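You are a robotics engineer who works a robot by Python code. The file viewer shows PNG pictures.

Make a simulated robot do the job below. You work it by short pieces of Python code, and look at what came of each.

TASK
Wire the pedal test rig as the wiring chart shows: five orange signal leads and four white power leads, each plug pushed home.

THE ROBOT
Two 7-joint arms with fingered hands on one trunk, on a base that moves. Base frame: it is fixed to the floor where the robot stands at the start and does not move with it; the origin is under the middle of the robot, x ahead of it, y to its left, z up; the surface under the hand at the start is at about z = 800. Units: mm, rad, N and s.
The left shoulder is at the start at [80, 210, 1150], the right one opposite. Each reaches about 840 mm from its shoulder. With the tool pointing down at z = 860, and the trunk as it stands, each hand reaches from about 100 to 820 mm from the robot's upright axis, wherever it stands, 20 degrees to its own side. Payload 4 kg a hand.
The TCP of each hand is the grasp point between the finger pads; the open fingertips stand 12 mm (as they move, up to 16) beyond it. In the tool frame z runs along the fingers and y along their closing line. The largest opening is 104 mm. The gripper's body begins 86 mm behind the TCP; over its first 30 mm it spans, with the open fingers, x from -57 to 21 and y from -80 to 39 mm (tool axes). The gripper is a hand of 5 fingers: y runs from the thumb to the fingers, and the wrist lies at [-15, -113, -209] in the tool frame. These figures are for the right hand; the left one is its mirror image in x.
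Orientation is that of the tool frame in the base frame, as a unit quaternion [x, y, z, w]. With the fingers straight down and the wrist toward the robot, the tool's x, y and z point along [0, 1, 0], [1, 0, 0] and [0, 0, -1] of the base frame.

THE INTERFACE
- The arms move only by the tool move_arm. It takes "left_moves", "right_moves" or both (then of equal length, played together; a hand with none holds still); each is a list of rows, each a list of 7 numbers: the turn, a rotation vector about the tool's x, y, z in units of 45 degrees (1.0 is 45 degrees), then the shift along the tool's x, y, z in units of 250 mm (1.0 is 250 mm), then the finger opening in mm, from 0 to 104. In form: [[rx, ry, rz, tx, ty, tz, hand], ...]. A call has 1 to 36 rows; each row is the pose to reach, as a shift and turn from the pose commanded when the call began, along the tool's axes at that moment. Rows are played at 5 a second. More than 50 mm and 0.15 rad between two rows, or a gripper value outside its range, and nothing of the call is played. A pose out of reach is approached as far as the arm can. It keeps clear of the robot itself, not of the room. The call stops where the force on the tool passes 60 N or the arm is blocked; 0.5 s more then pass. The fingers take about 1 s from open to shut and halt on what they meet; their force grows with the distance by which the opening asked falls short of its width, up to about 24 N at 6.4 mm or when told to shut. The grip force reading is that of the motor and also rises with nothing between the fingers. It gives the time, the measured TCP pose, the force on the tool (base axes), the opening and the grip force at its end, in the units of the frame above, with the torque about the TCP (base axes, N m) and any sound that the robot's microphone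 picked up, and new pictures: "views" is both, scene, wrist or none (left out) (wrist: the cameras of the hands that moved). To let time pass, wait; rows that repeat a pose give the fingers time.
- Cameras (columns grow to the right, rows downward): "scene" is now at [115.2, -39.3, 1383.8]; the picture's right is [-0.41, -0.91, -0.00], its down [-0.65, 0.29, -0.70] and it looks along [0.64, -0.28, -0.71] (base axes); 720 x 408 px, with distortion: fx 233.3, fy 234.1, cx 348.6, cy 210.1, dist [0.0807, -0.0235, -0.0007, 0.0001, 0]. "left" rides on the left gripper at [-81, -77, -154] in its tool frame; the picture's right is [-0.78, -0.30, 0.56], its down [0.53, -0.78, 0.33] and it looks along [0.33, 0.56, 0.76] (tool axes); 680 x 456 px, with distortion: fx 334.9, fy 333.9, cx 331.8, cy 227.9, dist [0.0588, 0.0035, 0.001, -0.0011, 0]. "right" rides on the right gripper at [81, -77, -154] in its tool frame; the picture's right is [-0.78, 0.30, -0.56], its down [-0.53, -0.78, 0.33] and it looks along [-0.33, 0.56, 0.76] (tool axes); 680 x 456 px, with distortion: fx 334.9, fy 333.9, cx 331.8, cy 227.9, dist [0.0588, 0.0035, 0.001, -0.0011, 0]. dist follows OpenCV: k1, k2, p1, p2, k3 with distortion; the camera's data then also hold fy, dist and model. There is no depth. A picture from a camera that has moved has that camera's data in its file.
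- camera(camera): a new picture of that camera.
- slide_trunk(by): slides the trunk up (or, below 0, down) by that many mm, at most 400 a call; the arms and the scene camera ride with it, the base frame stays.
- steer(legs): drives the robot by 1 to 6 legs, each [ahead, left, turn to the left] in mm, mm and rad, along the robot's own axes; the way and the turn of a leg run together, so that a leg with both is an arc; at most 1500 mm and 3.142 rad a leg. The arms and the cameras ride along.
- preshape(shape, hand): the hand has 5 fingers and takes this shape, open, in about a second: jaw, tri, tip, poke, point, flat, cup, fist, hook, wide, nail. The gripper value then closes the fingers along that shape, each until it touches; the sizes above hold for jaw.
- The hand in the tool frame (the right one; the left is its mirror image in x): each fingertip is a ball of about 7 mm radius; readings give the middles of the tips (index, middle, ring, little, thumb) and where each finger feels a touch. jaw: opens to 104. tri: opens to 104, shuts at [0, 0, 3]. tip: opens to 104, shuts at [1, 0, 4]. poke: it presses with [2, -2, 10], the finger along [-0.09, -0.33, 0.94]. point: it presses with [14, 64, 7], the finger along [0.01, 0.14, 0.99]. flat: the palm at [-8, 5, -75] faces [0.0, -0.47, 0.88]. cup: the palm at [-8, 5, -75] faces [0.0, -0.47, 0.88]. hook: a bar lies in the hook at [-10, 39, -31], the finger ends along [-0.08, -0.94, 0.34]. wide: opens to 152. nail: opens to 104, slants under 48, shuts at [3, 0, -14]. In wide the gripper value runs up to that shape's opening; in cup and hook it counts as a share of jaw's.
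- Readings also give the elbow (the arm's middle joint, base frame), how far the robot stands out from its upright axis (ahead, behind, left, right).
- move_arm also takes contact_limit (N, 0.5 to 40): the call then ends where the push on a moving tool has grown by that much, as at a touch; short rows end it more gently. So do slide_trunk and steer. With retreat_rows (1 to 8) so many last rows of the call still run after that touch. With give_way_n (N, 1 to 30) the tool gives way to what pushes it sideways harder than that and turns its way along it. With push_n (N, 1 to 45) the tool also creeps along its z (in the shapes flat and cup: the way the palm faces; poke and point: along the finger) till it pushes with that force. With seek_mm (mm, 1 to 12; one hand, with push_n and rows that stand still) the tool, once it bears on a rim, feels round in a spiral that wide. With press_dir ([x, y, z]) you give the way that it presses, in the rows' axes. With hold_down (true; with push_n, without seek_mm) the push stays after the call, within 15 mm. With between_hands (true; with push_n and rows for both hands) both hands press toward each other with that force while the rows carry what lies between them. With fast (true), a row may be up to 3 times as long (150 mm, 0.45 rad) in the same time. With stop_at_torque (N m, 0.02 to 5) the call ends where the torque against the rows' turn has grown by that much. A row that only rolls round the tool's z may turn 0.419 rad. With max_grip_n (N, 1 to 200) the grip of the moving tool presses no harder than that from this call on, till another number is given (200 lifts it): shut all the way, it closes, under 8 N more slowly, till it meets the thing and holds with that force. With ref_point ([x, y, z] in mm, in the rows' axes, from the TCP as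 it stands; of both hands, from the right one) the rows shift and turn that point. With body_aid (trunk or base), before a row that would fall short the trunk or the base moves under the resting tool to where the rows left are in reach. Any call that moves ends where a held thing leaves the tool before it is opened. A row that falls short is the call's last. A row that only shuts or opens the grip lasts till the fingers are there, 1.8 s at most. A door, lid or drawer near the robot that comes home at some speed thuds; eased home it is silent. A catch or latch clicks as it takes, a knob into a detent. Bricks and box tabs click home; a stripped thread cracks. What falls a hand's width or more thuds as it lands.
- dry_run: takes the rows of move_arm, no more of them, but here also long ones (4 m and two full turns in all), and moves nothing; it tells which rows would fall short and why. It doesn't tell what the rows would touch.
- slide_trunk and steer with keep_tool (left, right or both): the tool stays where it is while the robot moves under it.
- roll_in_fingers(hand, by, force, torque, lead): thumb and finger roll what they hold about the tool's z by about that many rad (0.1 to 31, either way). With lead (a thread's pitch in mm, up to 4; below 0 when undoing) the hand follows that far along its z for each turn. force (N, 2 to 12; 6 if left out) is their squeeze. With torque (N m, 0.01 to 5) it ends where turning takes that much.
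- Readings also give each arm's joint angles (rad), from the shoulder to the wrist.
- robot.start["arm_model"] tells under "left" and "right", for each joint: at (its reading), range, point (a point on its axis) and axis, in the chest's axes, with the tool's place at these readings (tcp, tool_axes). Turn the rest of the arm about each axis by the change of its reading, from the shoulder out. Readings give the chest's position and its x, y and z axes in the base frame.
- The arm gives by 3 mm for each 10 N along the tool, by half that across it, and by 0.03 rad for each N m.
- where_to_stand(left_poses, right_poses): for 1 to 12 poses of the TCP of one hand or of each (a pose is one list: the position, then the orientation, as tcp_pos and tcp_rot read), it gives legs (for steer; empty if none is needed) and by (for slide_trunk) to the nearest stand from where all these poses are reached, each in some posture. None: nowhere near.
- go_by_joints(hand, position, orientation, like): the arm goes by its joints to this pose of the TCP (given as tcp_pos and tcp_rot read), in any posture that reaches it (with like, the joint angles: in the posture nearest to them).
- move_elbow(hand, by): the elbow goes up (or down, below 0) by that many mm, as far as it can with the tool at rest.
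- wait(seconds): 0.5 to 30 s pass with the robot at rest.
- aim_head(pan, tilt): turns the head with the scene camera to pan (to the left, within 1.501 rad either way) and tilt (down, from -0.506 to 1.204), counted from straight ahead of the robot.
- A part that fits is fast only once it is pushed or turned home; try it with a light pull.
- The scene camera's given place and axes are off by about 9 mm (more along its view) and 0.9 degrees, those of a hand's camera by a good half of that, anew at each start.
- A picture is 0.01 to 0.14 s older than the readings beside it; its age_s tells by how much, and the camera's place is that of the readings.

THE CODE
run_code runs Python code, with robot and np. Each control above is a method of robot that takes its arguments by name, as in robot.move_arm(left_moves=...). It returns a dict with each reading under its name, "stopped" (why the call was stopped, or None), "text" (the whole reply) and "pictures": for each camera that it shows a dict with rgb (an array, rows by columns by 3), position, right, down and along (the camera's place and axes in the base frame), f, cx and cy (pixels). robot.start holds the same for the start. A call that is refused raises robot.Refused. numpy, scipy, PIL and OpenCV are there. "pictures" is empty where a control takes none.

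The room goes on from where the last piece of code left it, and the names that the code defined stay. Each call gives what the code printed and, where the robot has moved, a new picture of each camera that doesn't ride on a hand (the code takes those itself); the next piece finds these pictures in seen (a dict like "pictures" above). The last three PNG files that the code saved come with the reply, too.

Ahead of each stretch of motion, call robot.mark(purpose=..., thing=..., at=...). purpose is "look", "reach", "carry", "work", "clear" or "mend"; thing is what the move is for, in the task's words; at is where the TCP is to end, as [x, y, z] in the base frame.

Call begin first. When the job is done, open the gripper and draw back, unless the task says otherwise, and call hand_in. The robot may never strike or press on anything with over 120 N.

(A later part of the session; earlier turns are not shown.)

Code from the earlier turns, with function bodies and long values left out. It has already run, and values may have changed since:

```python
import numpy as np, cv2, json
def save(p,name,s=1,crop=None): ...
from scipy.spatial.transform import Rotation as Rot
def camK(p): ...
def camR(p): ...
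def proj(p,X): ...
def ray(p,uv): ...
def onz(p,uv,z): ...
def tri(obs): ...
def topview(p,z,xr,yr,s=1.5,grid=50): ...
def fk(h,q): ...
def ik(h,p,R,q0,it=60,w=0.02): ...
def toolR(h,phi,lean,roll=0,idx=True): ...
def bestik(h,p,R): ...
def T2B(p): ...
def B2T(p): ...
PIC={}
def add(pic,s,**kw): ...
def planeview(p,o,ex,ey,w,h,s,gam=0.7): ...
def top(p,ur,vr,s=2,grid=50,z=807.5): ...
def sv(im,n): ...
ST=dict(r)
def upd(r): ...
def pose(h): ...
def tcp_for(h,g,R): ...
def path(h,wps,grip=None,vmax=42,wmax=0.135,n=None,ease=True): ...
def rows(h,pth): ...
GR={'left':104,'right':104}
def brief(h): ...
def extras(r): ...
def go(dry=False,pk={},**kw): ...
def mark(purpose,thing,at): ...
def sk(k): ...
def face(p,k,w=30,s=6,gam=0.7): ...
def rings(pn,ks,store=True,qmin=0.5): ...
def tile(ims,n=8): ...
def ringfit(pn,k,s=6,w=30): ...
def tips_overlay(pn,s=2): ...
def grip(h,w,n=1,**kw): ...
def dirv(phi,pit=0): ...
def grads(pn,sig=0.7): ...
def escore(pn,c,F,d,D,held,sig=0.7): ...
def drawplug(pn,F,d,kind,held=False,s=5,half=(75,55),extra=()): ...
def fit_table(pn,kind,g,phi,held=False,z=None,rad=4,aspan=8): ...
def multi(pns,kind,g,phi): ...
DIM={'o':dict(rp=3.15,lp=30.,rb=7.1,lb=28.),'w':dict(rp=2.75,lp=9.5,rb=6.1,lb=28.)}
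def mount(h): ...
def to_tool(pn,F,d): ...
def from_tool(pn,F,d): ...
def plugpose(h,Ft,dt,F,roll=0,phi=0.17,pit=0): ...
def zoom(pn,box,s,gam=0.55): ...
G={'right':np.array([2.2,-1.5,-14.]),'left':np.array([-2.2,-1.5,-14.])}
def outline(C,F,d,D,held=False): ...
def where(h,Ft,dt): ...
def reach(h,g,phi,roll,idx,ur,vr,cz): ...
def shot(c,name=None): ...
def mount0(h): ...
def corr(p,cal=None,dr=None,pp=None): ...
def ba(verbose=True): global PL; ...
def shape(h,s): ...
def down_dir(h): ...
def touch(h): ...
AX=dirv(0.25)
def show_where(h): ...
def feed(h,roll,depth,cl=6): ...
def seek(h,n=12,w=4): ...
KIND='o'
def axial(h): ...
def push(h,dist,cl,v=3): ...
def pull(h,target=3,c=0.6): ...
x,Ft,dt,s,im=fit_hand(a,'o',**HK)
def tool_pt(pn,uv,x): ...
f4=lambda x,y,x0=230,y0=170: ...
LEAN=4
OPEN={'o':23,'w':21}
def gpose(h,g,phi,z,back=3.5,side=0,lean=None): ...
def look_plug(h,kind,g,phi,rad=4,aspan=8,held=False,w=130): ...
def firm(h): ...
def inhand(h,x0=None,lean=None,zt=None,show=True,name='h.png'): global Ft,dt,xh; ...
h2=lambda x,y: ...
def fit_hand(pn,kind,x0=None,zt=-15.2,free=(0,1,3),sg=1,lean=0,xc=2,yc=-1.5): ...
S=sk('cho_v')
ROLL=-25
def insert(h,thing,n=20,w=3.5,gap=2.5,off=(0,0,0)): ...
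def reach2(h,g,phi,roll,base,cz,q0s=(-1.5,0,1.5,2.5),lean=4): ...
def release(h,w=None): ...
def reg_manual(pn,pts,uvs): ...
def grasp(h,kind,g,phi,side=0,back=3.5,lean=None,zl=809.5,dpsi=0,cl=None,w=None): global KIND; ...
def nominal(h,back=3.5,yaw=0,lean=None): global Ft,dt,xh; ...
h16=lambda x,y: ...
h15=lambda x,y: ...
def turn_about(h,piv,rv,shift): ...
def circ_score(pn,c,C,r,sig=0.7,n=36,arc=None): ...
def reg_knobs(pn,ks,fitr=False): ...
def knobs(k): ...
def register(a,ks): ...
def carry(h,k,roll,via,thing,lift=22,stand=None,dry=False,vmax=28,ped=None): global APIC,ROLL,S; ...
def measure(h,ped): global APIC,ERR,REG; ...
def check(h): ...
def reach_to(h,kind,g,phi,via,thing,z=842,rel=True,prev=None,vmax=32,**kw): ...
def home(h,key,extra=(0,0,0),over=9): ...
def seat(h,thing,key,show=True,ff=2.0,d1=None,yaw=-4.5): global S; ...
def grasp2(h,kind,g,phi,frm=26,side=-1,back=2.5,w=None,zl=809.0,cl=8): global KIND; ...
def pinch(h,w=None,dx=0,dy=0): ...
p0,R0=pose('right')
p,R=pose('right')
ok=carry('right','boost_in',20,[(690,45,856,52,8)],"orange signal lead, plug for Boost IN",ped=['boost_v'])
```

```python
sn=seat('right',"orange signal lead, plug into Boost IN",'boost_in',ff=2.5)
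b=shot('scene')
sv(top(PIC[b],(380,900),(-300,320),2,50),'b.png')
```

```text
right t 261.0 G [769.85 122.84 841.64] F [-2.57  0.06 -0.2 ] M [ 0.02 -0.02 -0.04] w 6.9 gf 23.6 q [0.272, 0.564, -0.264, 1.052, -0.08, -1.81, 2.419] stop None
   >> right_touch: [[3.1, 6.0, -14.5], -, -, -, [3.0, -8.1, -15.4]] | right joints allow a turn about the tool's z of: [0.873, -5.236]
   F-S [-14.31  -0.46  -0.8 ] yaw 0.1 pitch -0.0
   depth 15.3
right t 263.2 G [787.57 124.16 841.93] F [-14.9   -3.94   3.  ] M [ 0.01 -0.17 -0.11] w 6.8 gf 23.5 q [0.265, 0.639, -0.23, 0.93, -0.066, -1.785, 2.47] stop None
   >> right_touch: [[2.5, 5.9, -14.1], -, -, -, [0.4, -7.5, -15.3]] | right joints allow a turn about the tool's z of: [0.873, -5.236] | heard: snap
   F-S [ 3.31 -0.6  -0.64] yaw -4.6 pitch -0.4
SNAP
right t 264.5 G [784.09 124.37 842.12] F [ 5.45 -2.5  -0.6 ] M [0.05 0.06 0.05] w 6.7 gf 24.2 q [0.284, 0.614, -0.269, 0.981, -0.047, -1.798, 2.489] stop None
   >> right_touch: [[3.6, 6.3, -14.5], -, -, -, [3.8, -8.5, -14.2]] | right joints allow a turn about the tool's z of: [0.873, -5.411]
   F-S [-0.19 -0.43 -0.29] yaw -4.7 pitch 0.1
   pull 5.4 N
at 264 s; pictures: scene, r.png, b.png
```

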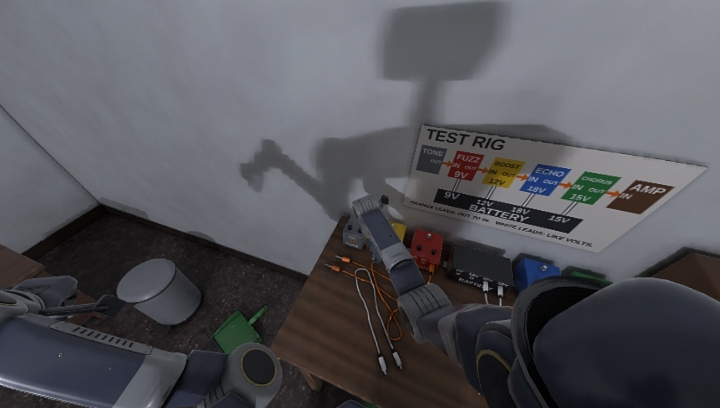

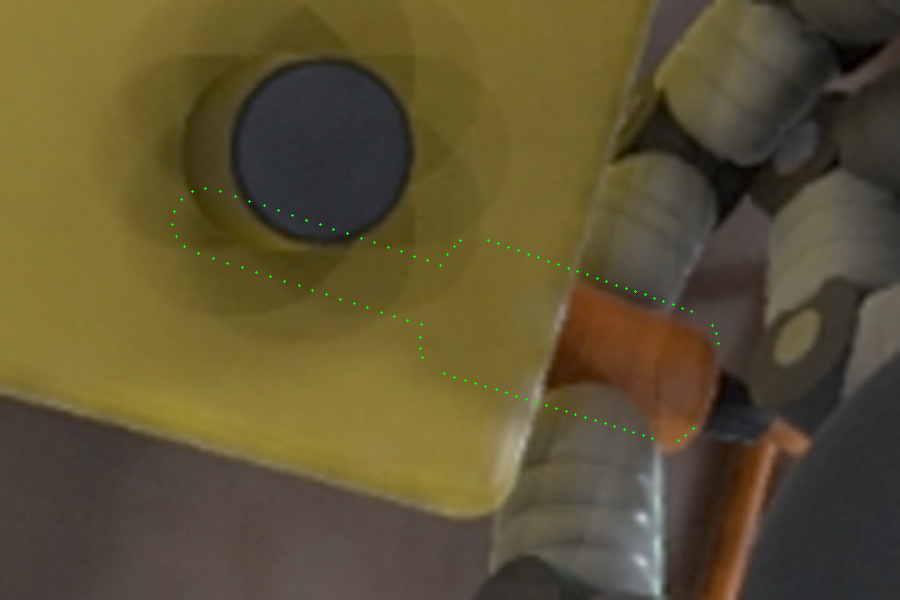

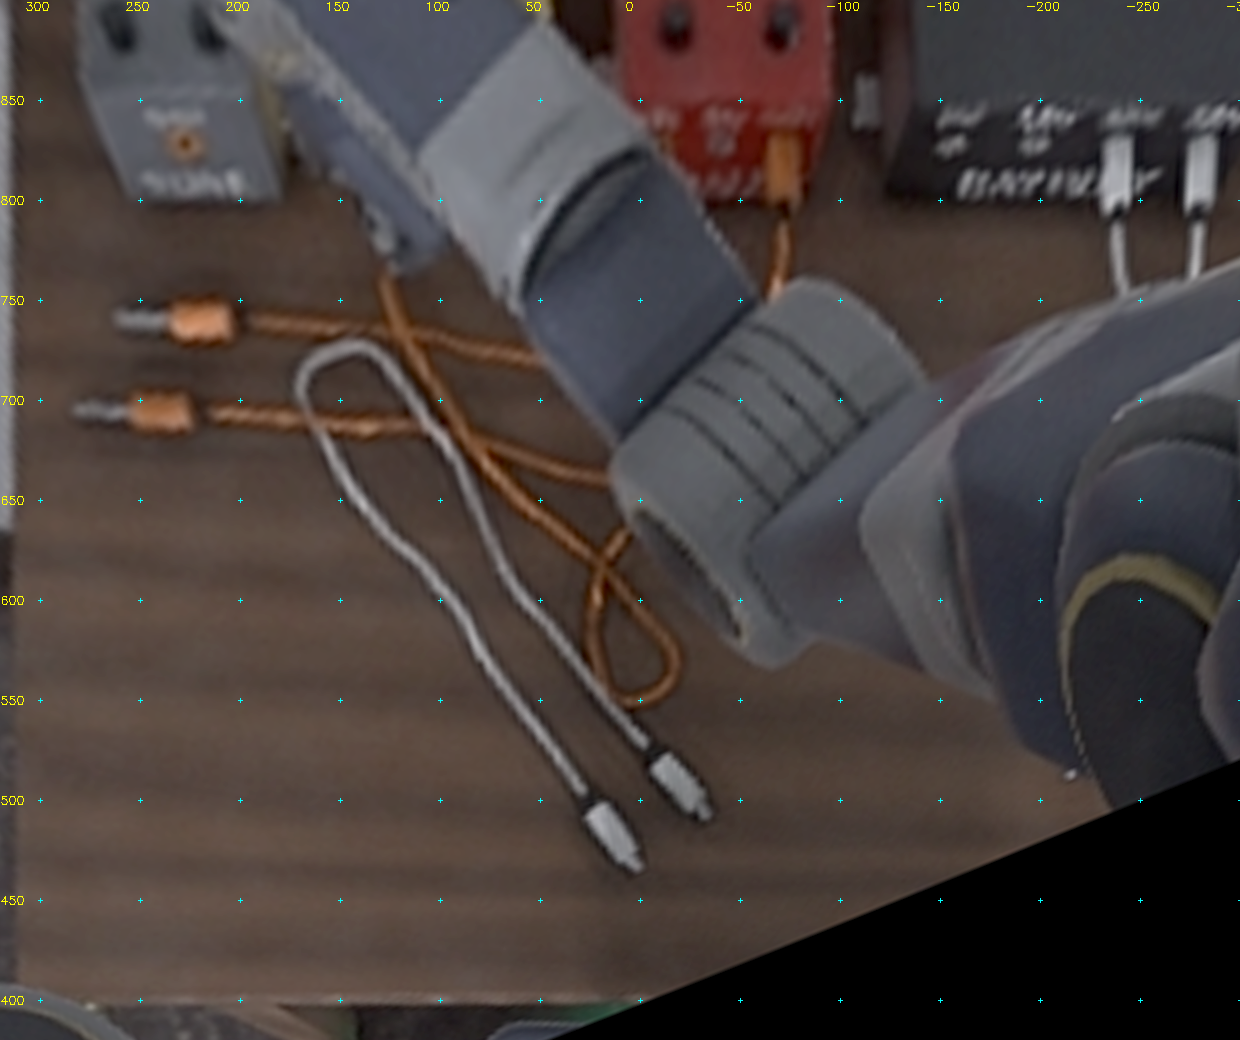

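```python
def rows(h,pth):
    p0,R0=pose(h); out=[]; prev=np.zeros(3)
    for p,R,g in pth:
        rv=Rot.from_matrix(R0.T@R).as_rotvec(); n=np.linalg.norm(rv)
        if n>1e-6:
            alt=rv*(1-2*np.pi/n)
            if np.linalg.norm(alt-prev)<np.linalg.norm(rv-prev): rv=alt
        prev=rv
        out.append(list(map(float,np.r_[rv/(np.pi/4),R0.T@(p-p0)/250,np.clip(g,0,104)])))
    return out
def vias(h,via,w):
    W=[]
    for v in via:
        R=toolR(h,v[3],LEAN,v[4] if len(v)>4 else 0); W.append((tcp_for(h,v[:3],R),R,w))
    return W
def dry(h,W,n=34):
    pt=path(h,W,vmax=45,wmax=0.14)
    N=len(pt)
    if N>36: pt=[pt[int(round(i))] for i in np.linspace(0,N-1,36)]
    t=robot.dry_run(**{h+'_moves':rows(h,pt)})['text']; print(N,'rows:',t); return 'every row is in reach' in t
g1,p1,s=fit_table(b,'w',(507,-21),212,rad=6); g2,p2,s2=fit_table(b,'w',(482,14),212,rad=6); print(g1,p1,s,g2,p2,s2)
p0,R0=pose('right'); up=(p0-R0[:,2]*22-AX*6,R0,20)
W=[up]+vias('right',[(690,70,886,62,8),(585,5,880,140,0)],21)+[gpose('right',(507,-21),212,846)+(21,)]
print(len(path('right',W,vmax=32)))
dry('right',W+[gpose('right',(507,-21),212,806)+(21,)])
for ph_ in (212,180,150,120):
    print(ph_,reach2('right',(507,-21,807),ph_,0,(200,-15,45),1299,q0s=(-2.5,-1.5,0,1.5)))
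```

```text
[509.41 -19.2  806.  ] 221.36295654569835 0.5812608635789417 [484.44  14.15 806.  ] 215.55426512776455 0.6227815283471803
32
32 rows: every row is in reach
right fingertips at the last pose, as now bent (base frame): [[486.0, -117.0, 807.0], [504.0, -123.0, 850.0], [521.0, -118.0, 856.0], [533.0, -114.0, 861.0], [495.0, -137.0, 809.0]]
212 (np.float64(0.3769163417970922), array([-0.09, -0.39,  0.55,  1.75,  0.82, -1.63, -1.81]))
180 (np.float64(0.3676086573235494), array([ 0.11, -0.59,  0.41,  1.85,  0.91, -1.25, -1.48]))
150 (np.float64(0.28961772416509646), array([ 0.29, -0.77,  0.23,  1.93,  0.85, -0.85, -1.14]))
120 (np.float64(0.24685170006254065), array([ 0.55, -0.91,  0.01,  1.96,  0.5 , -0.5 , -0.64]))
at 264 s; pictures: scene
```

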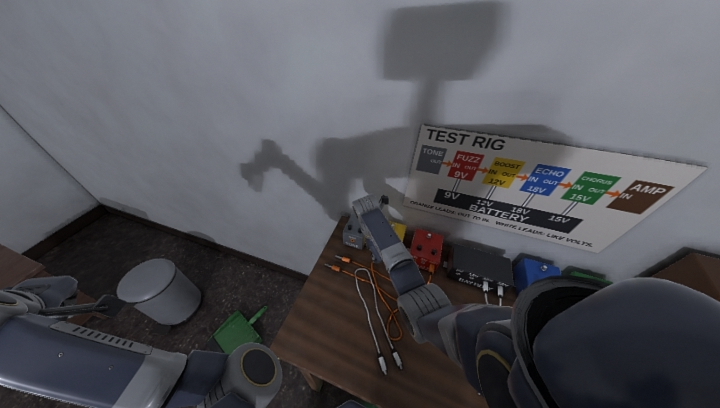

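```python
def reach_to(h,kind,g,phi,via,thing,z=846,rel=True,prev=None,vmax=32,side=0,**kw):
    W=vias(h,via,OPEN[kind])+[gpose(h,g,phi,z,2.5,side)+(OPEN[kind],)]
    p0,R0=pose(h); up=[(p0-R0[:,2]*22-AX*6,R0,20)] if rel else []
    if not dry(h,up+W+[gpose(h,g,phi,806)+(OPEN[kind],)]): return None
    if rel:
        mark("clear",prev or "the plug just seated",pose(h)[0]+[-6,0,22]); up=[release(h)]
    mark("reach",thing,gpose(h,g,phi,806)[0])
    r=go(**{h:up+W},pk=dict(vmax=vmax))
    if r['stopped']: return None
    return look_plug(h,kind,g,phi,**kw)
res=reach_to('right','w',(507.5,-20.5),219,[(690,70,886,62,8),(585,5,880,143,0)],"white power lead (Boost 12V), first plug",z=844,prev="plug in Boost IN")
if res: g,ph=res
```

```text
33 rows: every row is in reach
right fingertips at the last pose, as now bent (base frame): [[485.0, -117.0, 807.0], [504.0, -120.0, 850.0], [520.0, -113.0, 856.0], [532.0, -109.0, 861.0], [497.0, -135.0, 809.0]]
right t 266.6 G [784.41 124.1  842.31] F [ 0.33 -1.05  0.5 ] M [ 0.02  0.   -0.02] w 21.3 gf 0.0 q [0.286, 0.62, -0.269, 0.974, -0.045, -1.796, 2.482] stop None
   >> left_mean force: [0.02, -0.09, -0.09] | right_mean force: [0.04, -0.46, -0.21] | right joints allow a turn about the tool's z of: [0.873, -5.411]
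   tips [[2.8, 17.9, -14.0], [3.0, -18.0, -15.2]]
right t 273.7 G [506.27 -17.07 844.72] F [-0.36  0.74 -1.1 ] M [ 0.03 -0.01 -0.04] w 21.3 gf 0.0 q [-0.3, -0.412, 0.665, 1.864, 0.866, -1.73, -1.737] stop None
   >> right joints allow a turn about the tool's z of: [1.222, -1.745]
right94 plug [508.66 -21.46 806.  ] phi 221.4 score 0.50
at 274 s; pictures: scene, a.png
```

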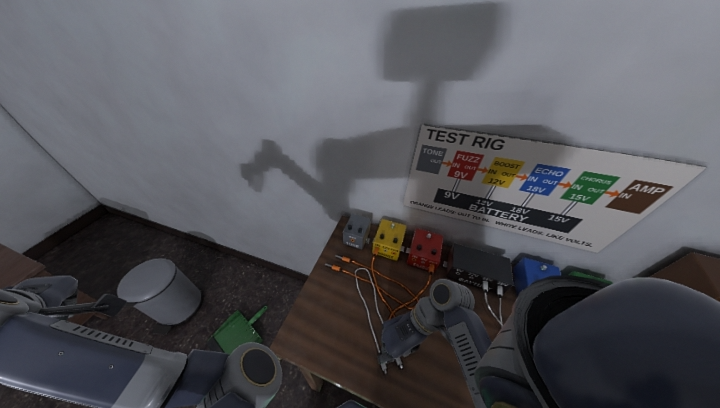

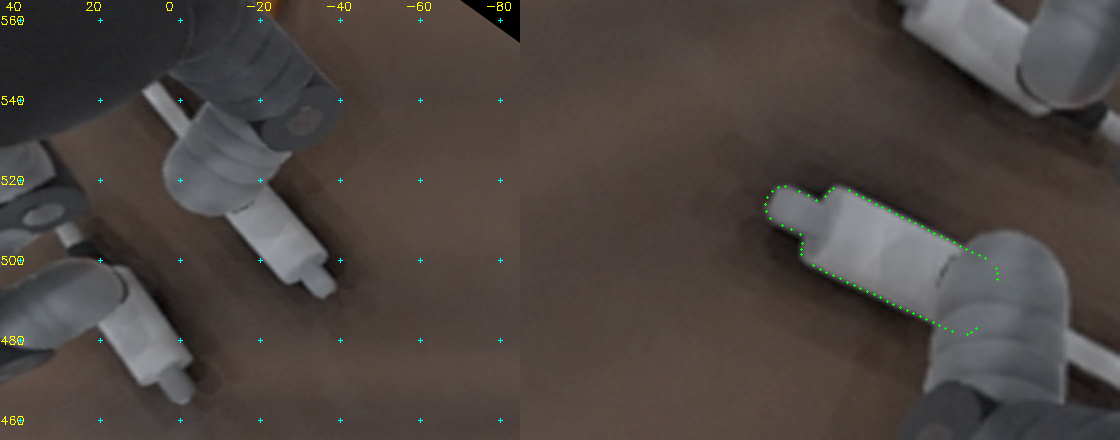

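```python
GR['right']=21
ok=grasp('right','w',g,ph,side=-2,back=2.0,cl=8,w=19.5)
print(ok)
if ok: firm('right')
a,im=inhand('right')
```

```text
right t 275.8 G [510.58 -22.25 809.33] F [-0.44 -0.81  0.2 ] M [-0.04 -0.02 -0.02] w 21.3 gf 0.0 q [-0.328, -0.386, 0.681, 1.73, 0.838, -1.681, -1.841] stop None
   >> right joints allow a turn about the tool's z of: [1.222, -1.92]
right t 278.6 G [510.92 -21.13 806.63] F [ 0.71 -0.46  2.5 ] M [ 0.01 -0.01 -0.01] w 6.6 gf 8.9 q [-0.328, -0.384, 0.679, 1.721, 0.838, -1.676, -1.845] stop None
    ['right_touch: [[4.0, 5.3, -12.6], -, -, -, [2.6, -6.9, -14.2]]'] [[3.9, 9.2, -13.6], [3.3, -12.3, -16.1]]
True
right t 279.6 G [510.69 -21.01 806.53] F [-0.43 -0.4   4.9 ] M [-0.01  0.02 -0.02] w 5.4 gf 24.3 q [-0.328, -0.384, 0.679, 1.721, 0.838, -1.674, -1.847] stop None
    ['right_touch: [[4.1, 5.5, -13.3], -, -, -, [3.1, -7.0, -14.8]]'] [[3.9, 9.2, -13.6], [2.1, -10.3, -16.5]]
right95 in hand [13.53 -0.63  0.   -4.9   0.  ] score 0.50
at 280 s; pictures: scene, h.png
```

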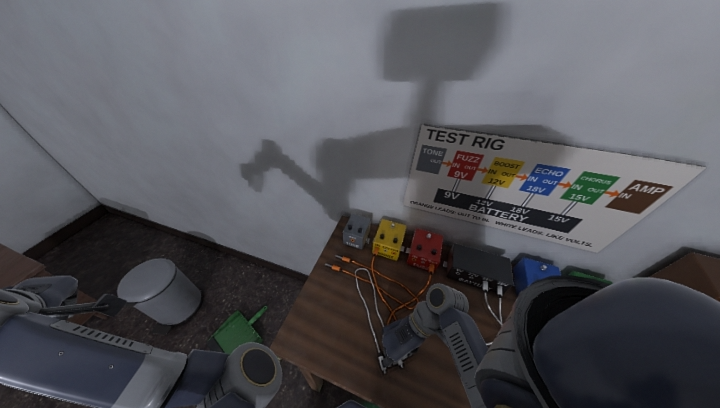

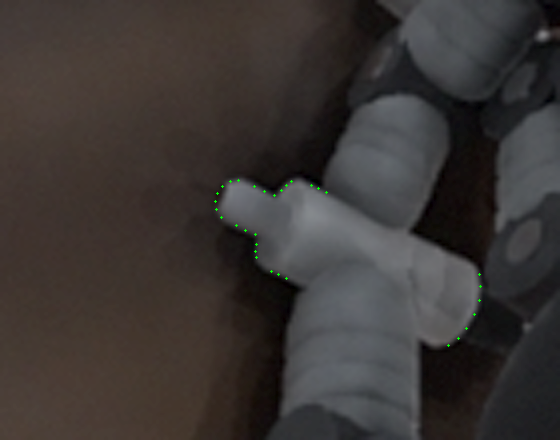

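```python
mark("mend","white power lead (Boost 12V), first plug",pose('right')[0]-pose('right')[1][:,0]*3.5)
r=upd(robot.move_arm(right_moves=[[0,0,0,dx/250,0,0,x] for dx,x in ((0,17),(0,17),(0,17),(-2,17),(-3.5,17),(-3.5,17),(-3.5,0),(-3.5,0),(-3.5,0))],push_n=3,press_dir=down_dir('right'),max_grip_n=8)); GR['right']=0; brief('right'); print(touch('right'))
firm('right')
a,im=inhand('right')
```

```text
right t 282.9 G [512.57 -19.27 806.33] F [0.8  0.58 5.1 ] M [ 0.03  0.08 -0.04] w 7.7 gf 7.9 q [-0.333, -0.368, 0.689, 1.71, 0.831, -1.681, -1.848] stop None
['right_touch: [[5.0, 7.1, -12.4], -, -, -, [2.5, -7.0, -14.5]]']
right t 283.8 G [512.54 -19.06 806.43] F [-0.21 -0.45  1.6 ] M [ 0.03  0.01 -0.01] w 6.4 gf 24.3 q [-0.333, -0.368, 0.688, 1.712, 0.829, -1.681, -1.847] stop None
    ['right_touch: [[3.9, 5.4, -12.7], -, -, -, [2.0, -7.0, -14.7]]'] [[4.8, 8.8, -13.4], [2.3, -10.9, -15.3]]
right96 in hand [16.51 -1.32  0.   -8.16  0.  ] score 0.53
at 284 s; pictures: scene, h.png
```

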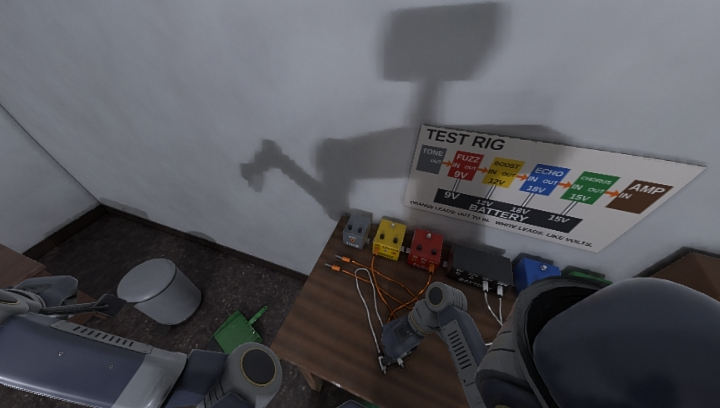

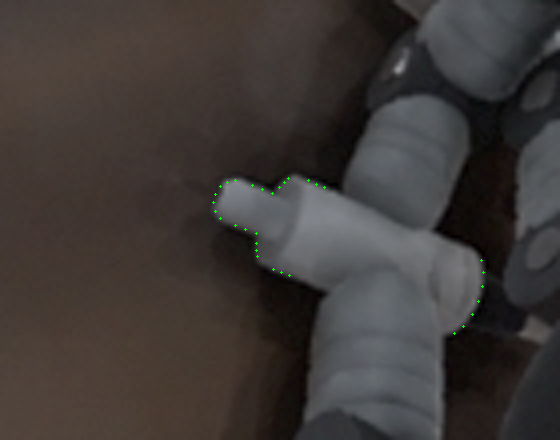

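```python
def carry(h,k,roll,via,thing,lift=22,stand=None,dry_=False,vmax=28,ped=None,wmax=0.125):
    global S,ROLL,APIC
    S=sk(k); ROLL=roll; p0,R0=pose(h)
    stand=stand or DIM[KIND]['lp']+16
    W=([(p0+[0,0,lift],R0,0)] if lift else [])+[plugpose(h,Ft,dt,v[:3],v[4],v[3])+(0,) for v in via]+[plugpose(h,Ft,dt,S-AX*stand+[0,0,0.5],ROLL)+(0,)]
    pk=dict(vmax=vmax,wmax=wmax)
    print(len(path(h,W,**pk)),'rows to play')
    if not dry(h,W+[plugpose(h,Ft,dt,S+AX*8,ROLL)+(0,)]) or dry_: return False
    mark("carry",thing,plugpose(h,Ft,dt,S,ROLL)[0])
    r=go(**{h:W},pk=pk)
    if r['stopped']: return False
    return measure(h,ped)
ok=carry('right','bat12',-12,[(545,-35,875,155,0),(640,-110,885,80,0),(725,-175,866,22,-8)],"white power lead, plug for Battery 12V",ped=['echo_v'],wmax=0.135)
print(ok)
```

```text
33 rows to play
32 rows: every row is in reach
right fingertips at the last pose, as now bent (base frame): [[737.0, -362.0, 844.0], [727.0, -336.0, 883.0], [712.0, -328.0, 888.0], [701.0, -321.0, 891.0], [741.0, -342.0, 841.0]]
right t 292.7 G [ 760.58 -189.72  842.54] F [-0.13 -0.34 -0.3 ] M [-0.01 -0.02  0.01] w 5.2 gf 23.8 q [1.356, 0.368, -1.089, 1.304, -0.445, -1.874, 2.105] stop None
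   >> right_touch: [[2.2, 4.0, -12.4], -, -, -, [3.0, -7.0, -13.7]] | right joints allow a turn about the tool's z of: [1.571, -5.411]
right97 in hand [18.98 -0.58  0.    1.31  0.  ] score 0.31
   F-S [-24.01  -3.49   0.57] yaw -8.8 pitch 2.1
   reg [-1.67  1.34 -0.09] score 0.24 1 knobs
   camera-reading [0.34 1.29 0.41] ERR [-2.01  0.05 -0.5 ]
True
at 293 s; pictures: scene, r.png
```

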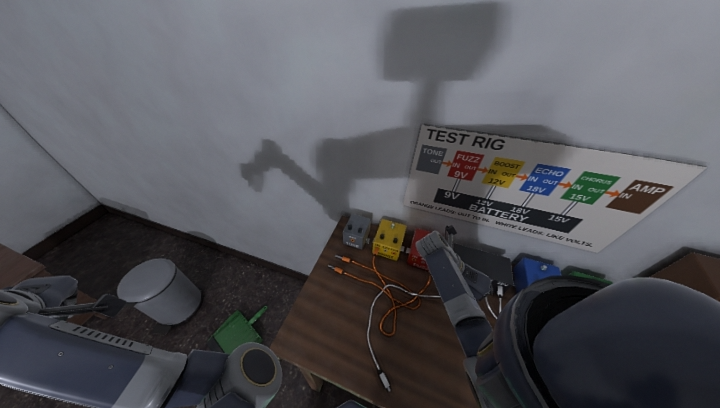

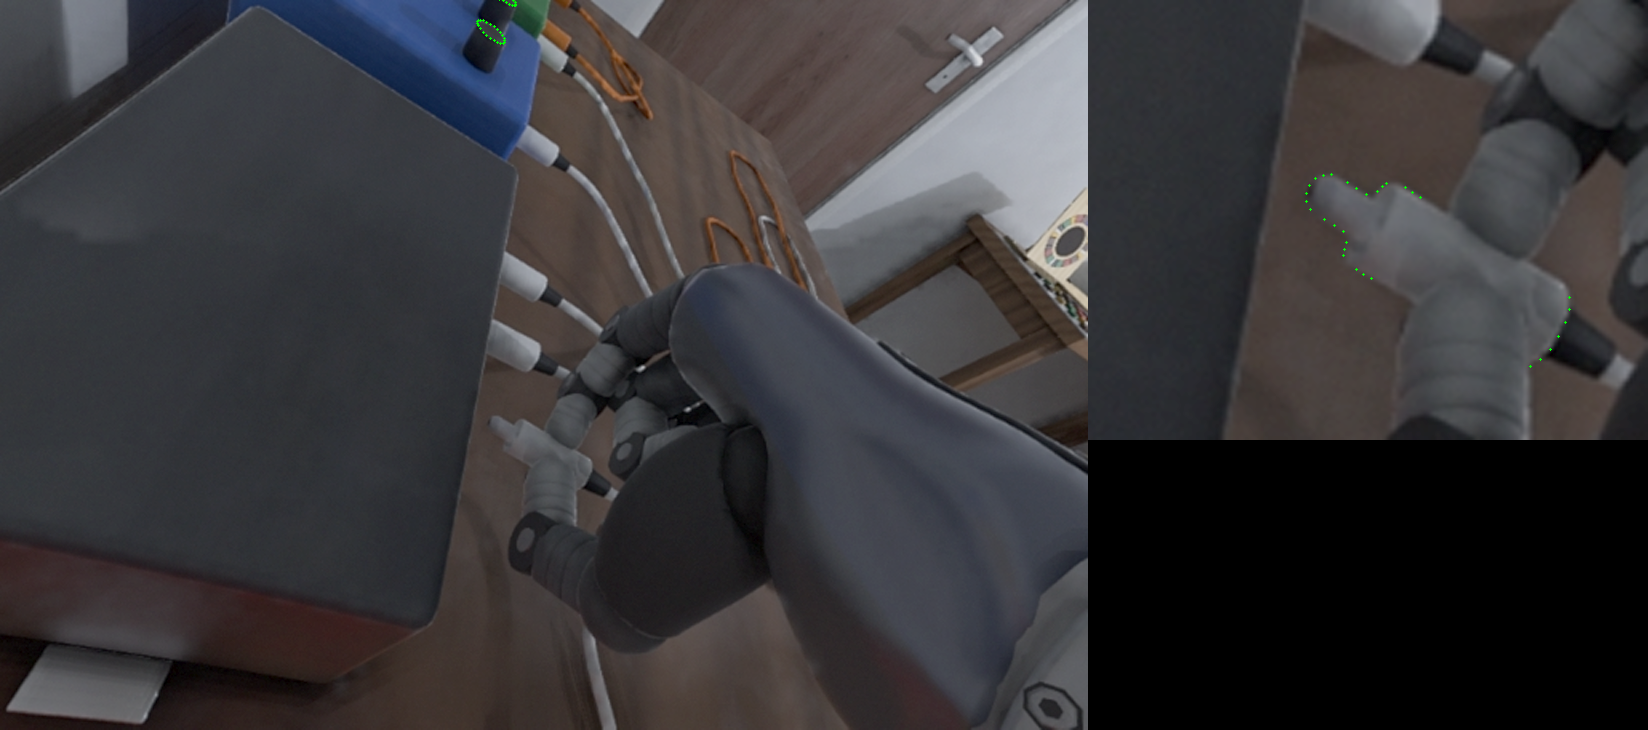

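```python
T=[]
for i in range(8):
    r=robot.camera(camera='right')
    if 'right_fingertips' in r: T.append(np.array(r['right_fingertips'])[[0,4]])
print(np.array(ST['right_fingertips'])[[0,4]], np.mean(T,0) if T else None, list(r.keys()))
sv(zoom(APIC,(280,230,440,350),7,0.7),'a.png')
```

```text
[[  3.7   7.8 -14.7]
 [  4.  -11.3 -15.2]] None ['stopped', 'text', 'taken', 'pictures']
at 293 s; pictures: a.png
```

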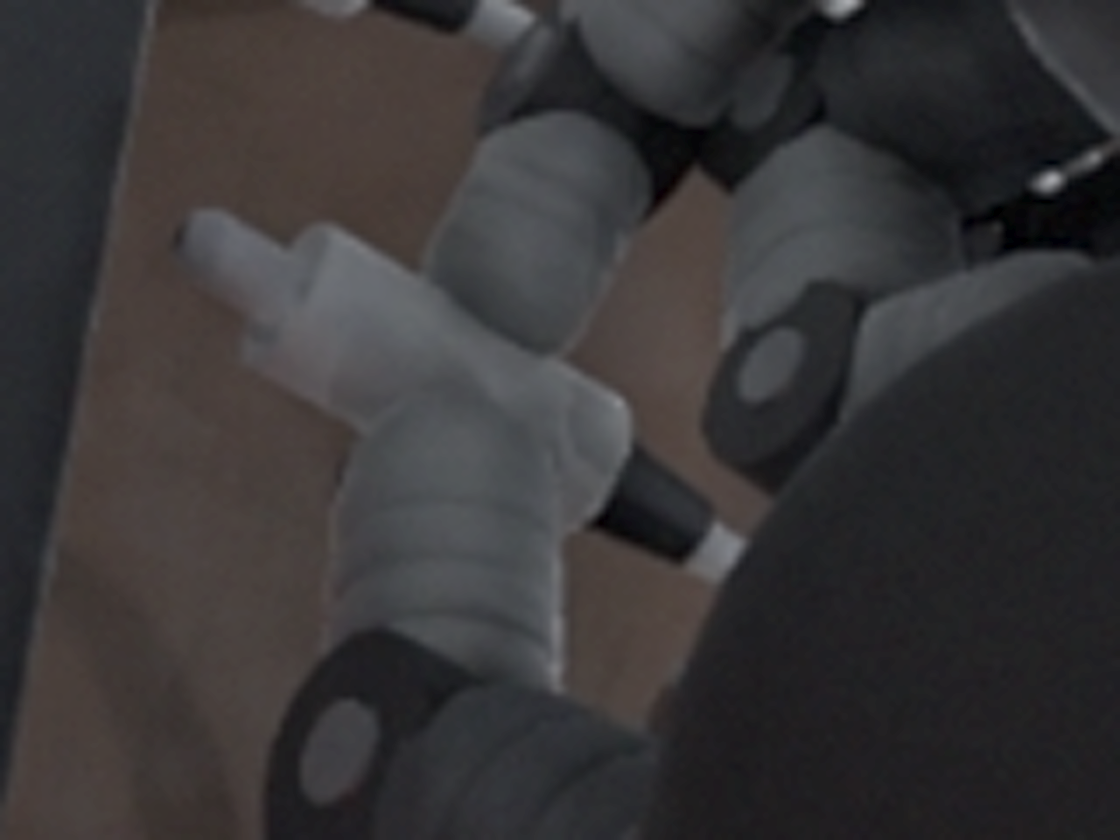

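```python
ERR=np.array([0,0.2,0.0])
sn=seat('right',"white power lead, plug into Battery 12V",'bat12',ff=2.0)
b=shot('scene')
sv(top(PIC[b],(380,900),(-300,320),2,50),'b.png')
```

```text
right t 294.8 G [ 777.02 -187.36  842.18] F [-3.67 -1.    0.3 ] M [-0.02 -0.06  0.  ] w 5.0 gf 23.9 q [1.377, 0.38, -1.121, 1.302, -0.463, -1.791, 1.974] stop stopped in row 7 (right hand): the force on the tool changed by as much as was asked; the commanded pose now lies on the row's line, as far along as the tool got
   >> right_touch: [[2.0, 4.7, -12.4], -, -, -, [1.5, -6.4, -13.2]] | right joints allow a turn about the tool's z of: [1.571, -5.061] | stopped in row 7 (right hand): the force on the tool changed by as much as was asked; the commanded pose now lies on the row's line, as far along as the tool got
   F-S [-7.5   1.56 -0.6 ] yaw 0.0 pitch -0.4
   depth 1.4
no snap
at 295 s; pictures: scene, r.png, b.png
```

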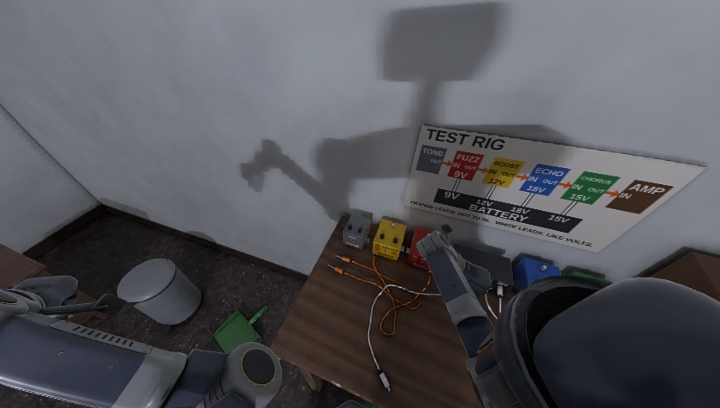

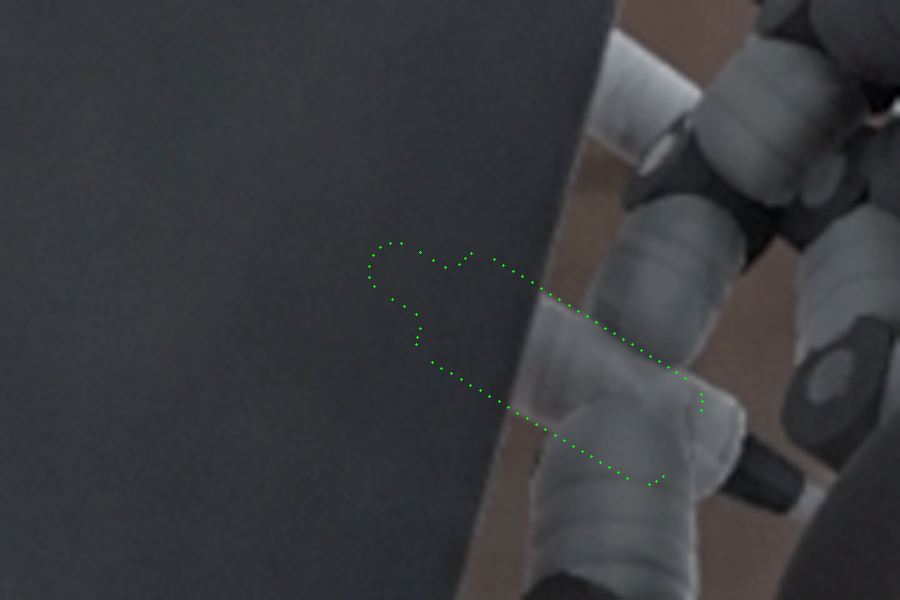

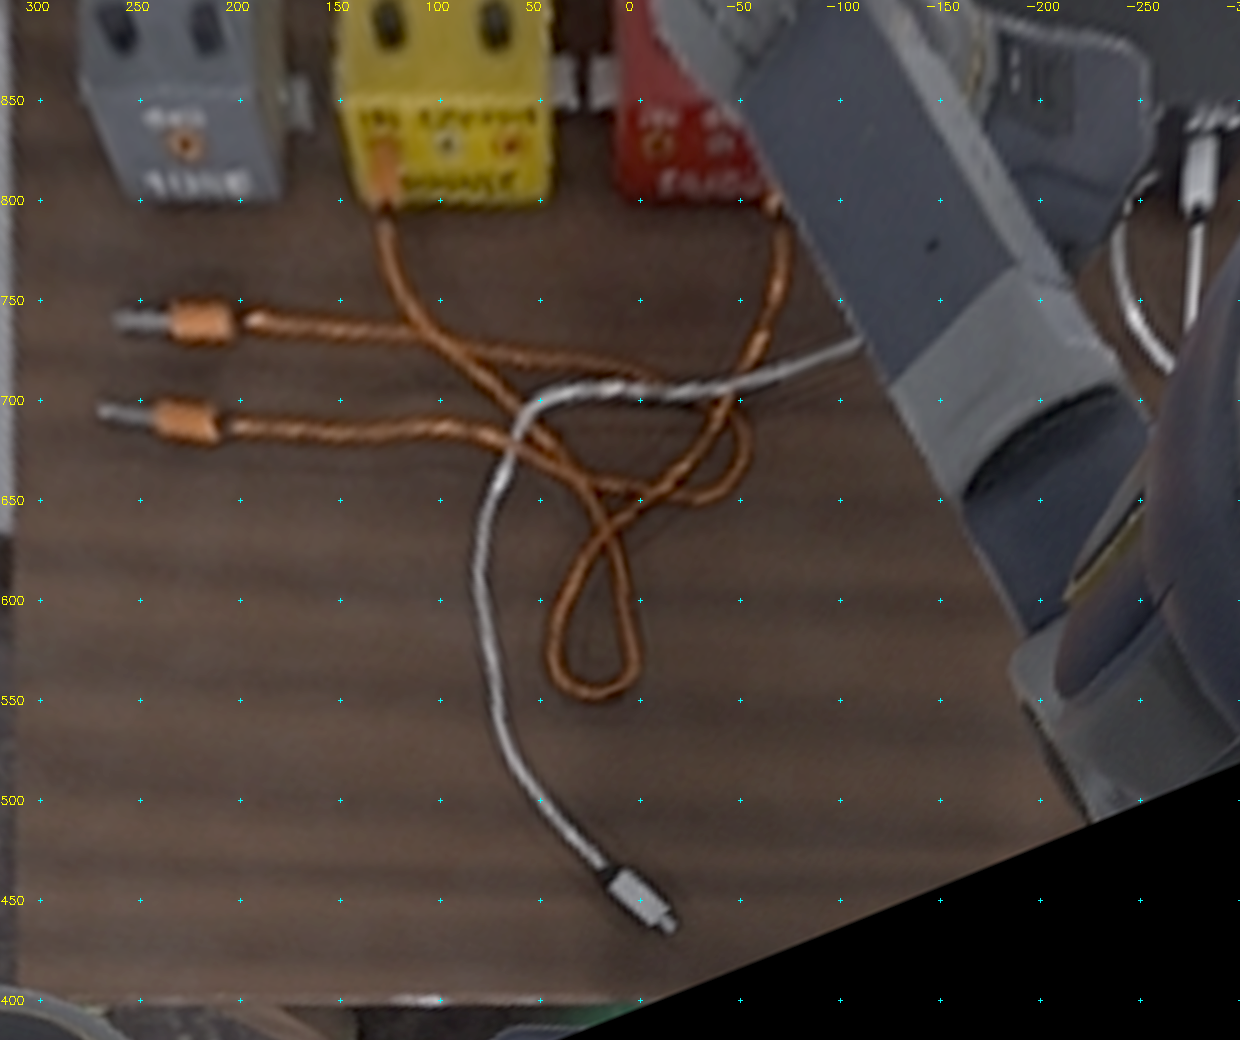

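```python
a=shot('right'); c=corr(PIC[a])
def overlay(a,items,box,s=5):
    c=corr(PIC[a]); im=zoom(a,box,s,0.7)
    for F,d,kind,col in items:
        pts,_=outline(B2T(c['position']),F,d,DIM[kind],False)
        for q in proj(c,T2B(pts)): cv2.circle(im,(int(round((q[0]-box[0]+.5)*s-.5)),int(round((q[1]-box[1]+.5)*s-.5))),1,col,-1)
    return im
F,d=from_tool(a,Ft,dt); print(F-sk('bat12'),d)
sv(overlay(a,[(sk('bat15'),AX,'w',(0,255,0)),(sk('bat18'),AX,'w',(0,255,0)),(sk('echo_v'),AX,'w',(0,255,0)),(sk('bat12')-AX*8,AX,'w',(0,255,255)),(F,d,'w',(255,0,255))],(290,70,470,330),5),'a.png')
sv(overlay(APIC,[(sk('bat15'),AX,'w',(0,255,0)),(sk('bat18'),AX,'w',(0,255,0)),(sk('echo_v'),AX,'w',(0,255,0))],(270,70,450,330),5),'b.png')
for k in ['bat9','bat12','bat15','bat18']: print(k,sk(k))
```

```text
[-5.91  1.19 -0.3 ] [ 1. -0. -0.]
bat9 [ 803.1  -147.93  842.79]
bat12 [ 803.26 -188.04  842.82]
bat15 [ 803.42 -228.14  842.84]
bat18 [ 803.62 -268.14  842.81]
at 295 s; pictures: a.png, b.png
```

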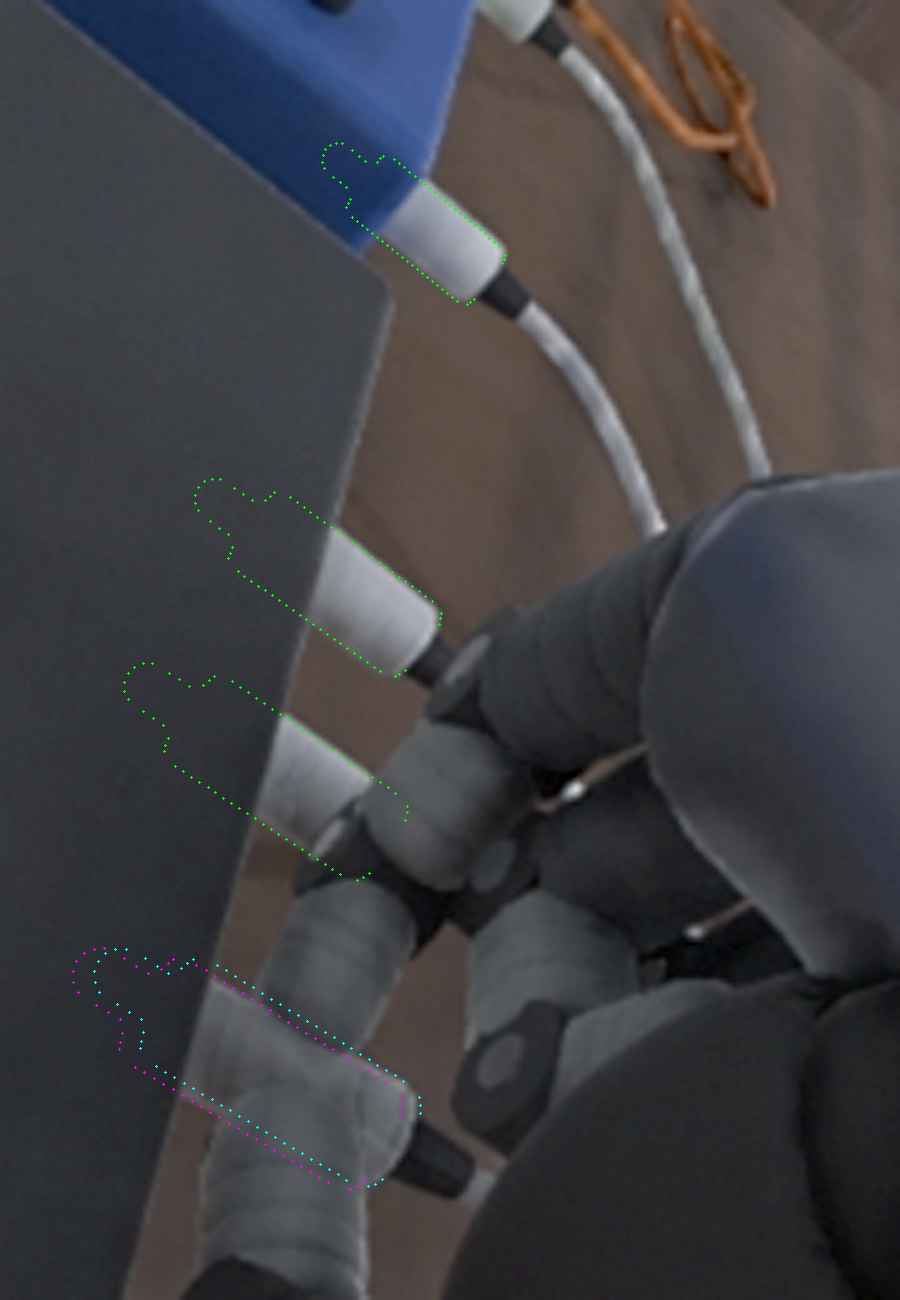

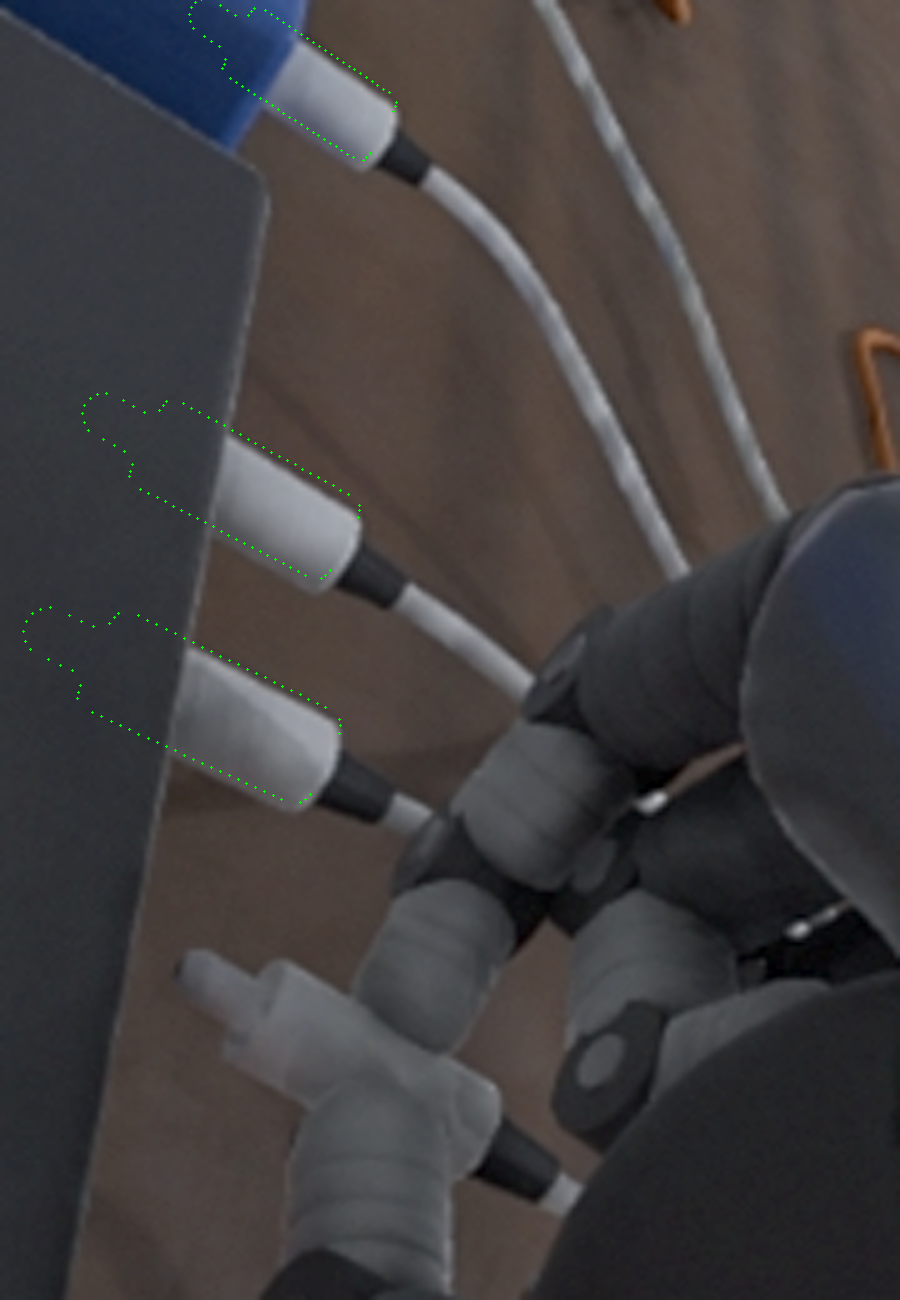

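```python
p0,R0=pose('right')
d=np.array([0,-1.8,0.7])
r=go(right=[(p0-AX*1.5+d*0.5,R0,0),(p0-AX*1.0+d,R0,0),(p0+AX*5+d,R0,0)],pk=dict(vmax=2.5),contact_limit=9)
e=show_where('right'); print('depth',9.5+e[0]+0.15*axial('right'))
a=shot('right'); F,dd=from_tool(a,Ft,dt)
sv(overlay(a,[(sk('bat15'),AX,'w',(0,255,0)),(sk('bat18'),AX,'w',(0,255,0)),(sk('bat12'),AX,'w',(0,255,255))],(290,160,470,330),5),'a.png')
```

```text
right t 296.4 G [ 779.62 -189.07  843.29] F [-9.22  0.05  1.  ] M [ 0.   -0.14  0.  ] w 4.8 gf 24.5 q [1.372, 0.387, -1.112, 1.297, -0.456, -1.789, 1.97] stop None
   >> right_touch: [[1.7, 3.7, -13.0], -, -, -, [0.7, -5.0, -11.6]] | right joints allow a turn about the tool's z of: [1.571, -5.061]
   F-S [-4.9  -0.19  0.56] yaw -0.1 pitch -0.3
depth 3.2148058405481423
at 296 s; pictures: scene, a.png
```

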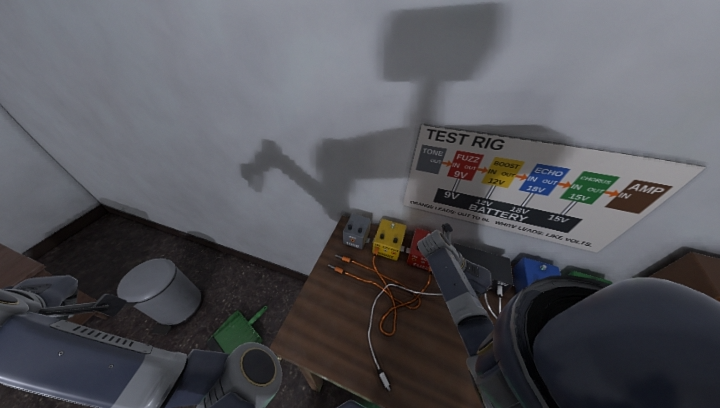

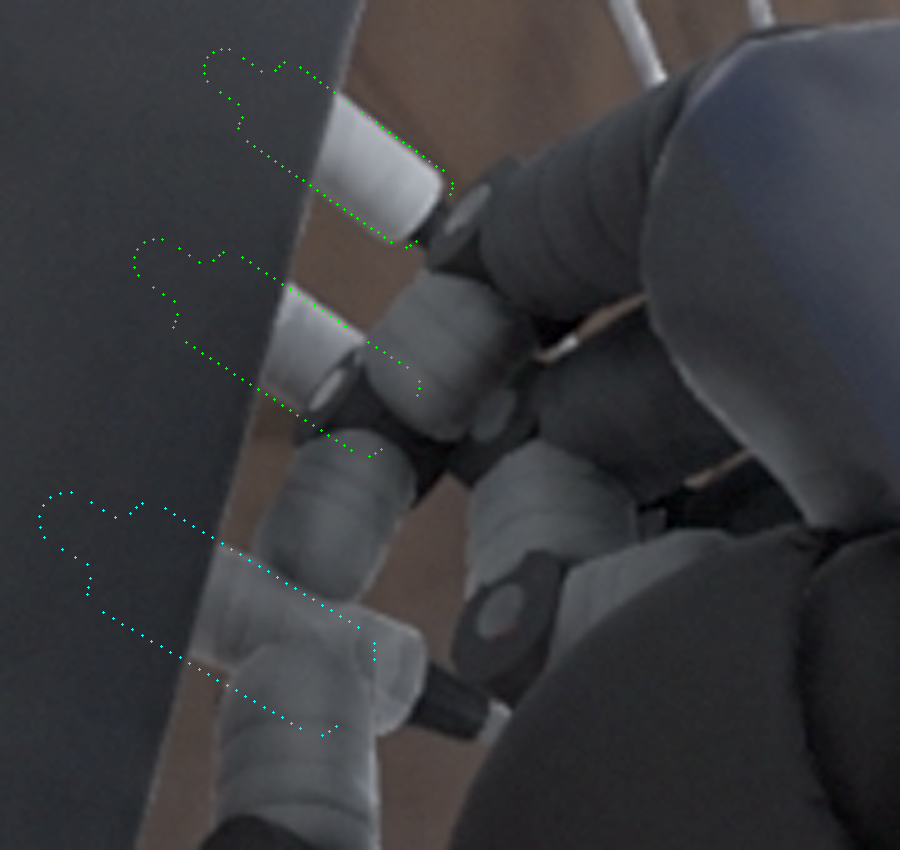

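```python
mark("mend","white power lead, plug into Battery 12V",plugpose('right',Ft,dt,S,ROLL)[0])
r=go(right=[plugpose('right',Ft,dt,sk('bat12')-AX*19,ROLL)+(0,)],pk=dict(vmax=6))
S=sk('bat12'); measure('right',['echo_v']); print(np.array(ST['right_fingertips'])[[0,4]])
a=APIC; F,dd=from_tool(a,Ft,dt)
sv(overlay(a,[(sk('bat15'),AX,'w',(0,255,0)),(sk('bat18'),AX,'w',(0,255,0)),(sk('bat12')-AX*19,AX,'w',(0,255,255))],(290,160,470,330),5),'a.png')
```

```text
right t 298.2 G [ 770.03 -188.04  843.49] F [ 1.01 -0.4   0.  ] M [-0.    0.01  0.04] w 5.3 gf 24.0 q [1.421, 0.339, -1.131, 1.342, -0.503, -1.785, 1.953] stop None
   >> right_touch: [[3.0, 3.7, -13.0], -, -, -, [3.5, -7.1, -13.1]] | right joints allow a turn about the tool's z of: [1.745, -5.236]
right102 in hand [17.57 -1.59  0.   -1.86  0.  ] score 0.27
   F-S [-15.93   2.01   0.63] yaw 3.1 pitch -0.7
   reg [ 0.37  2.31 -3.38] score 0.21 2 knobs
   camera-reading [ 0.81 -1.64 -1.84] ERR [-0.44  3.96 -1.54]
[[  4.    7.9 -15.2]
 [  1.3 -10.2 -15.4]]
at 298 s; pictures: scene, r.png, a.png
```

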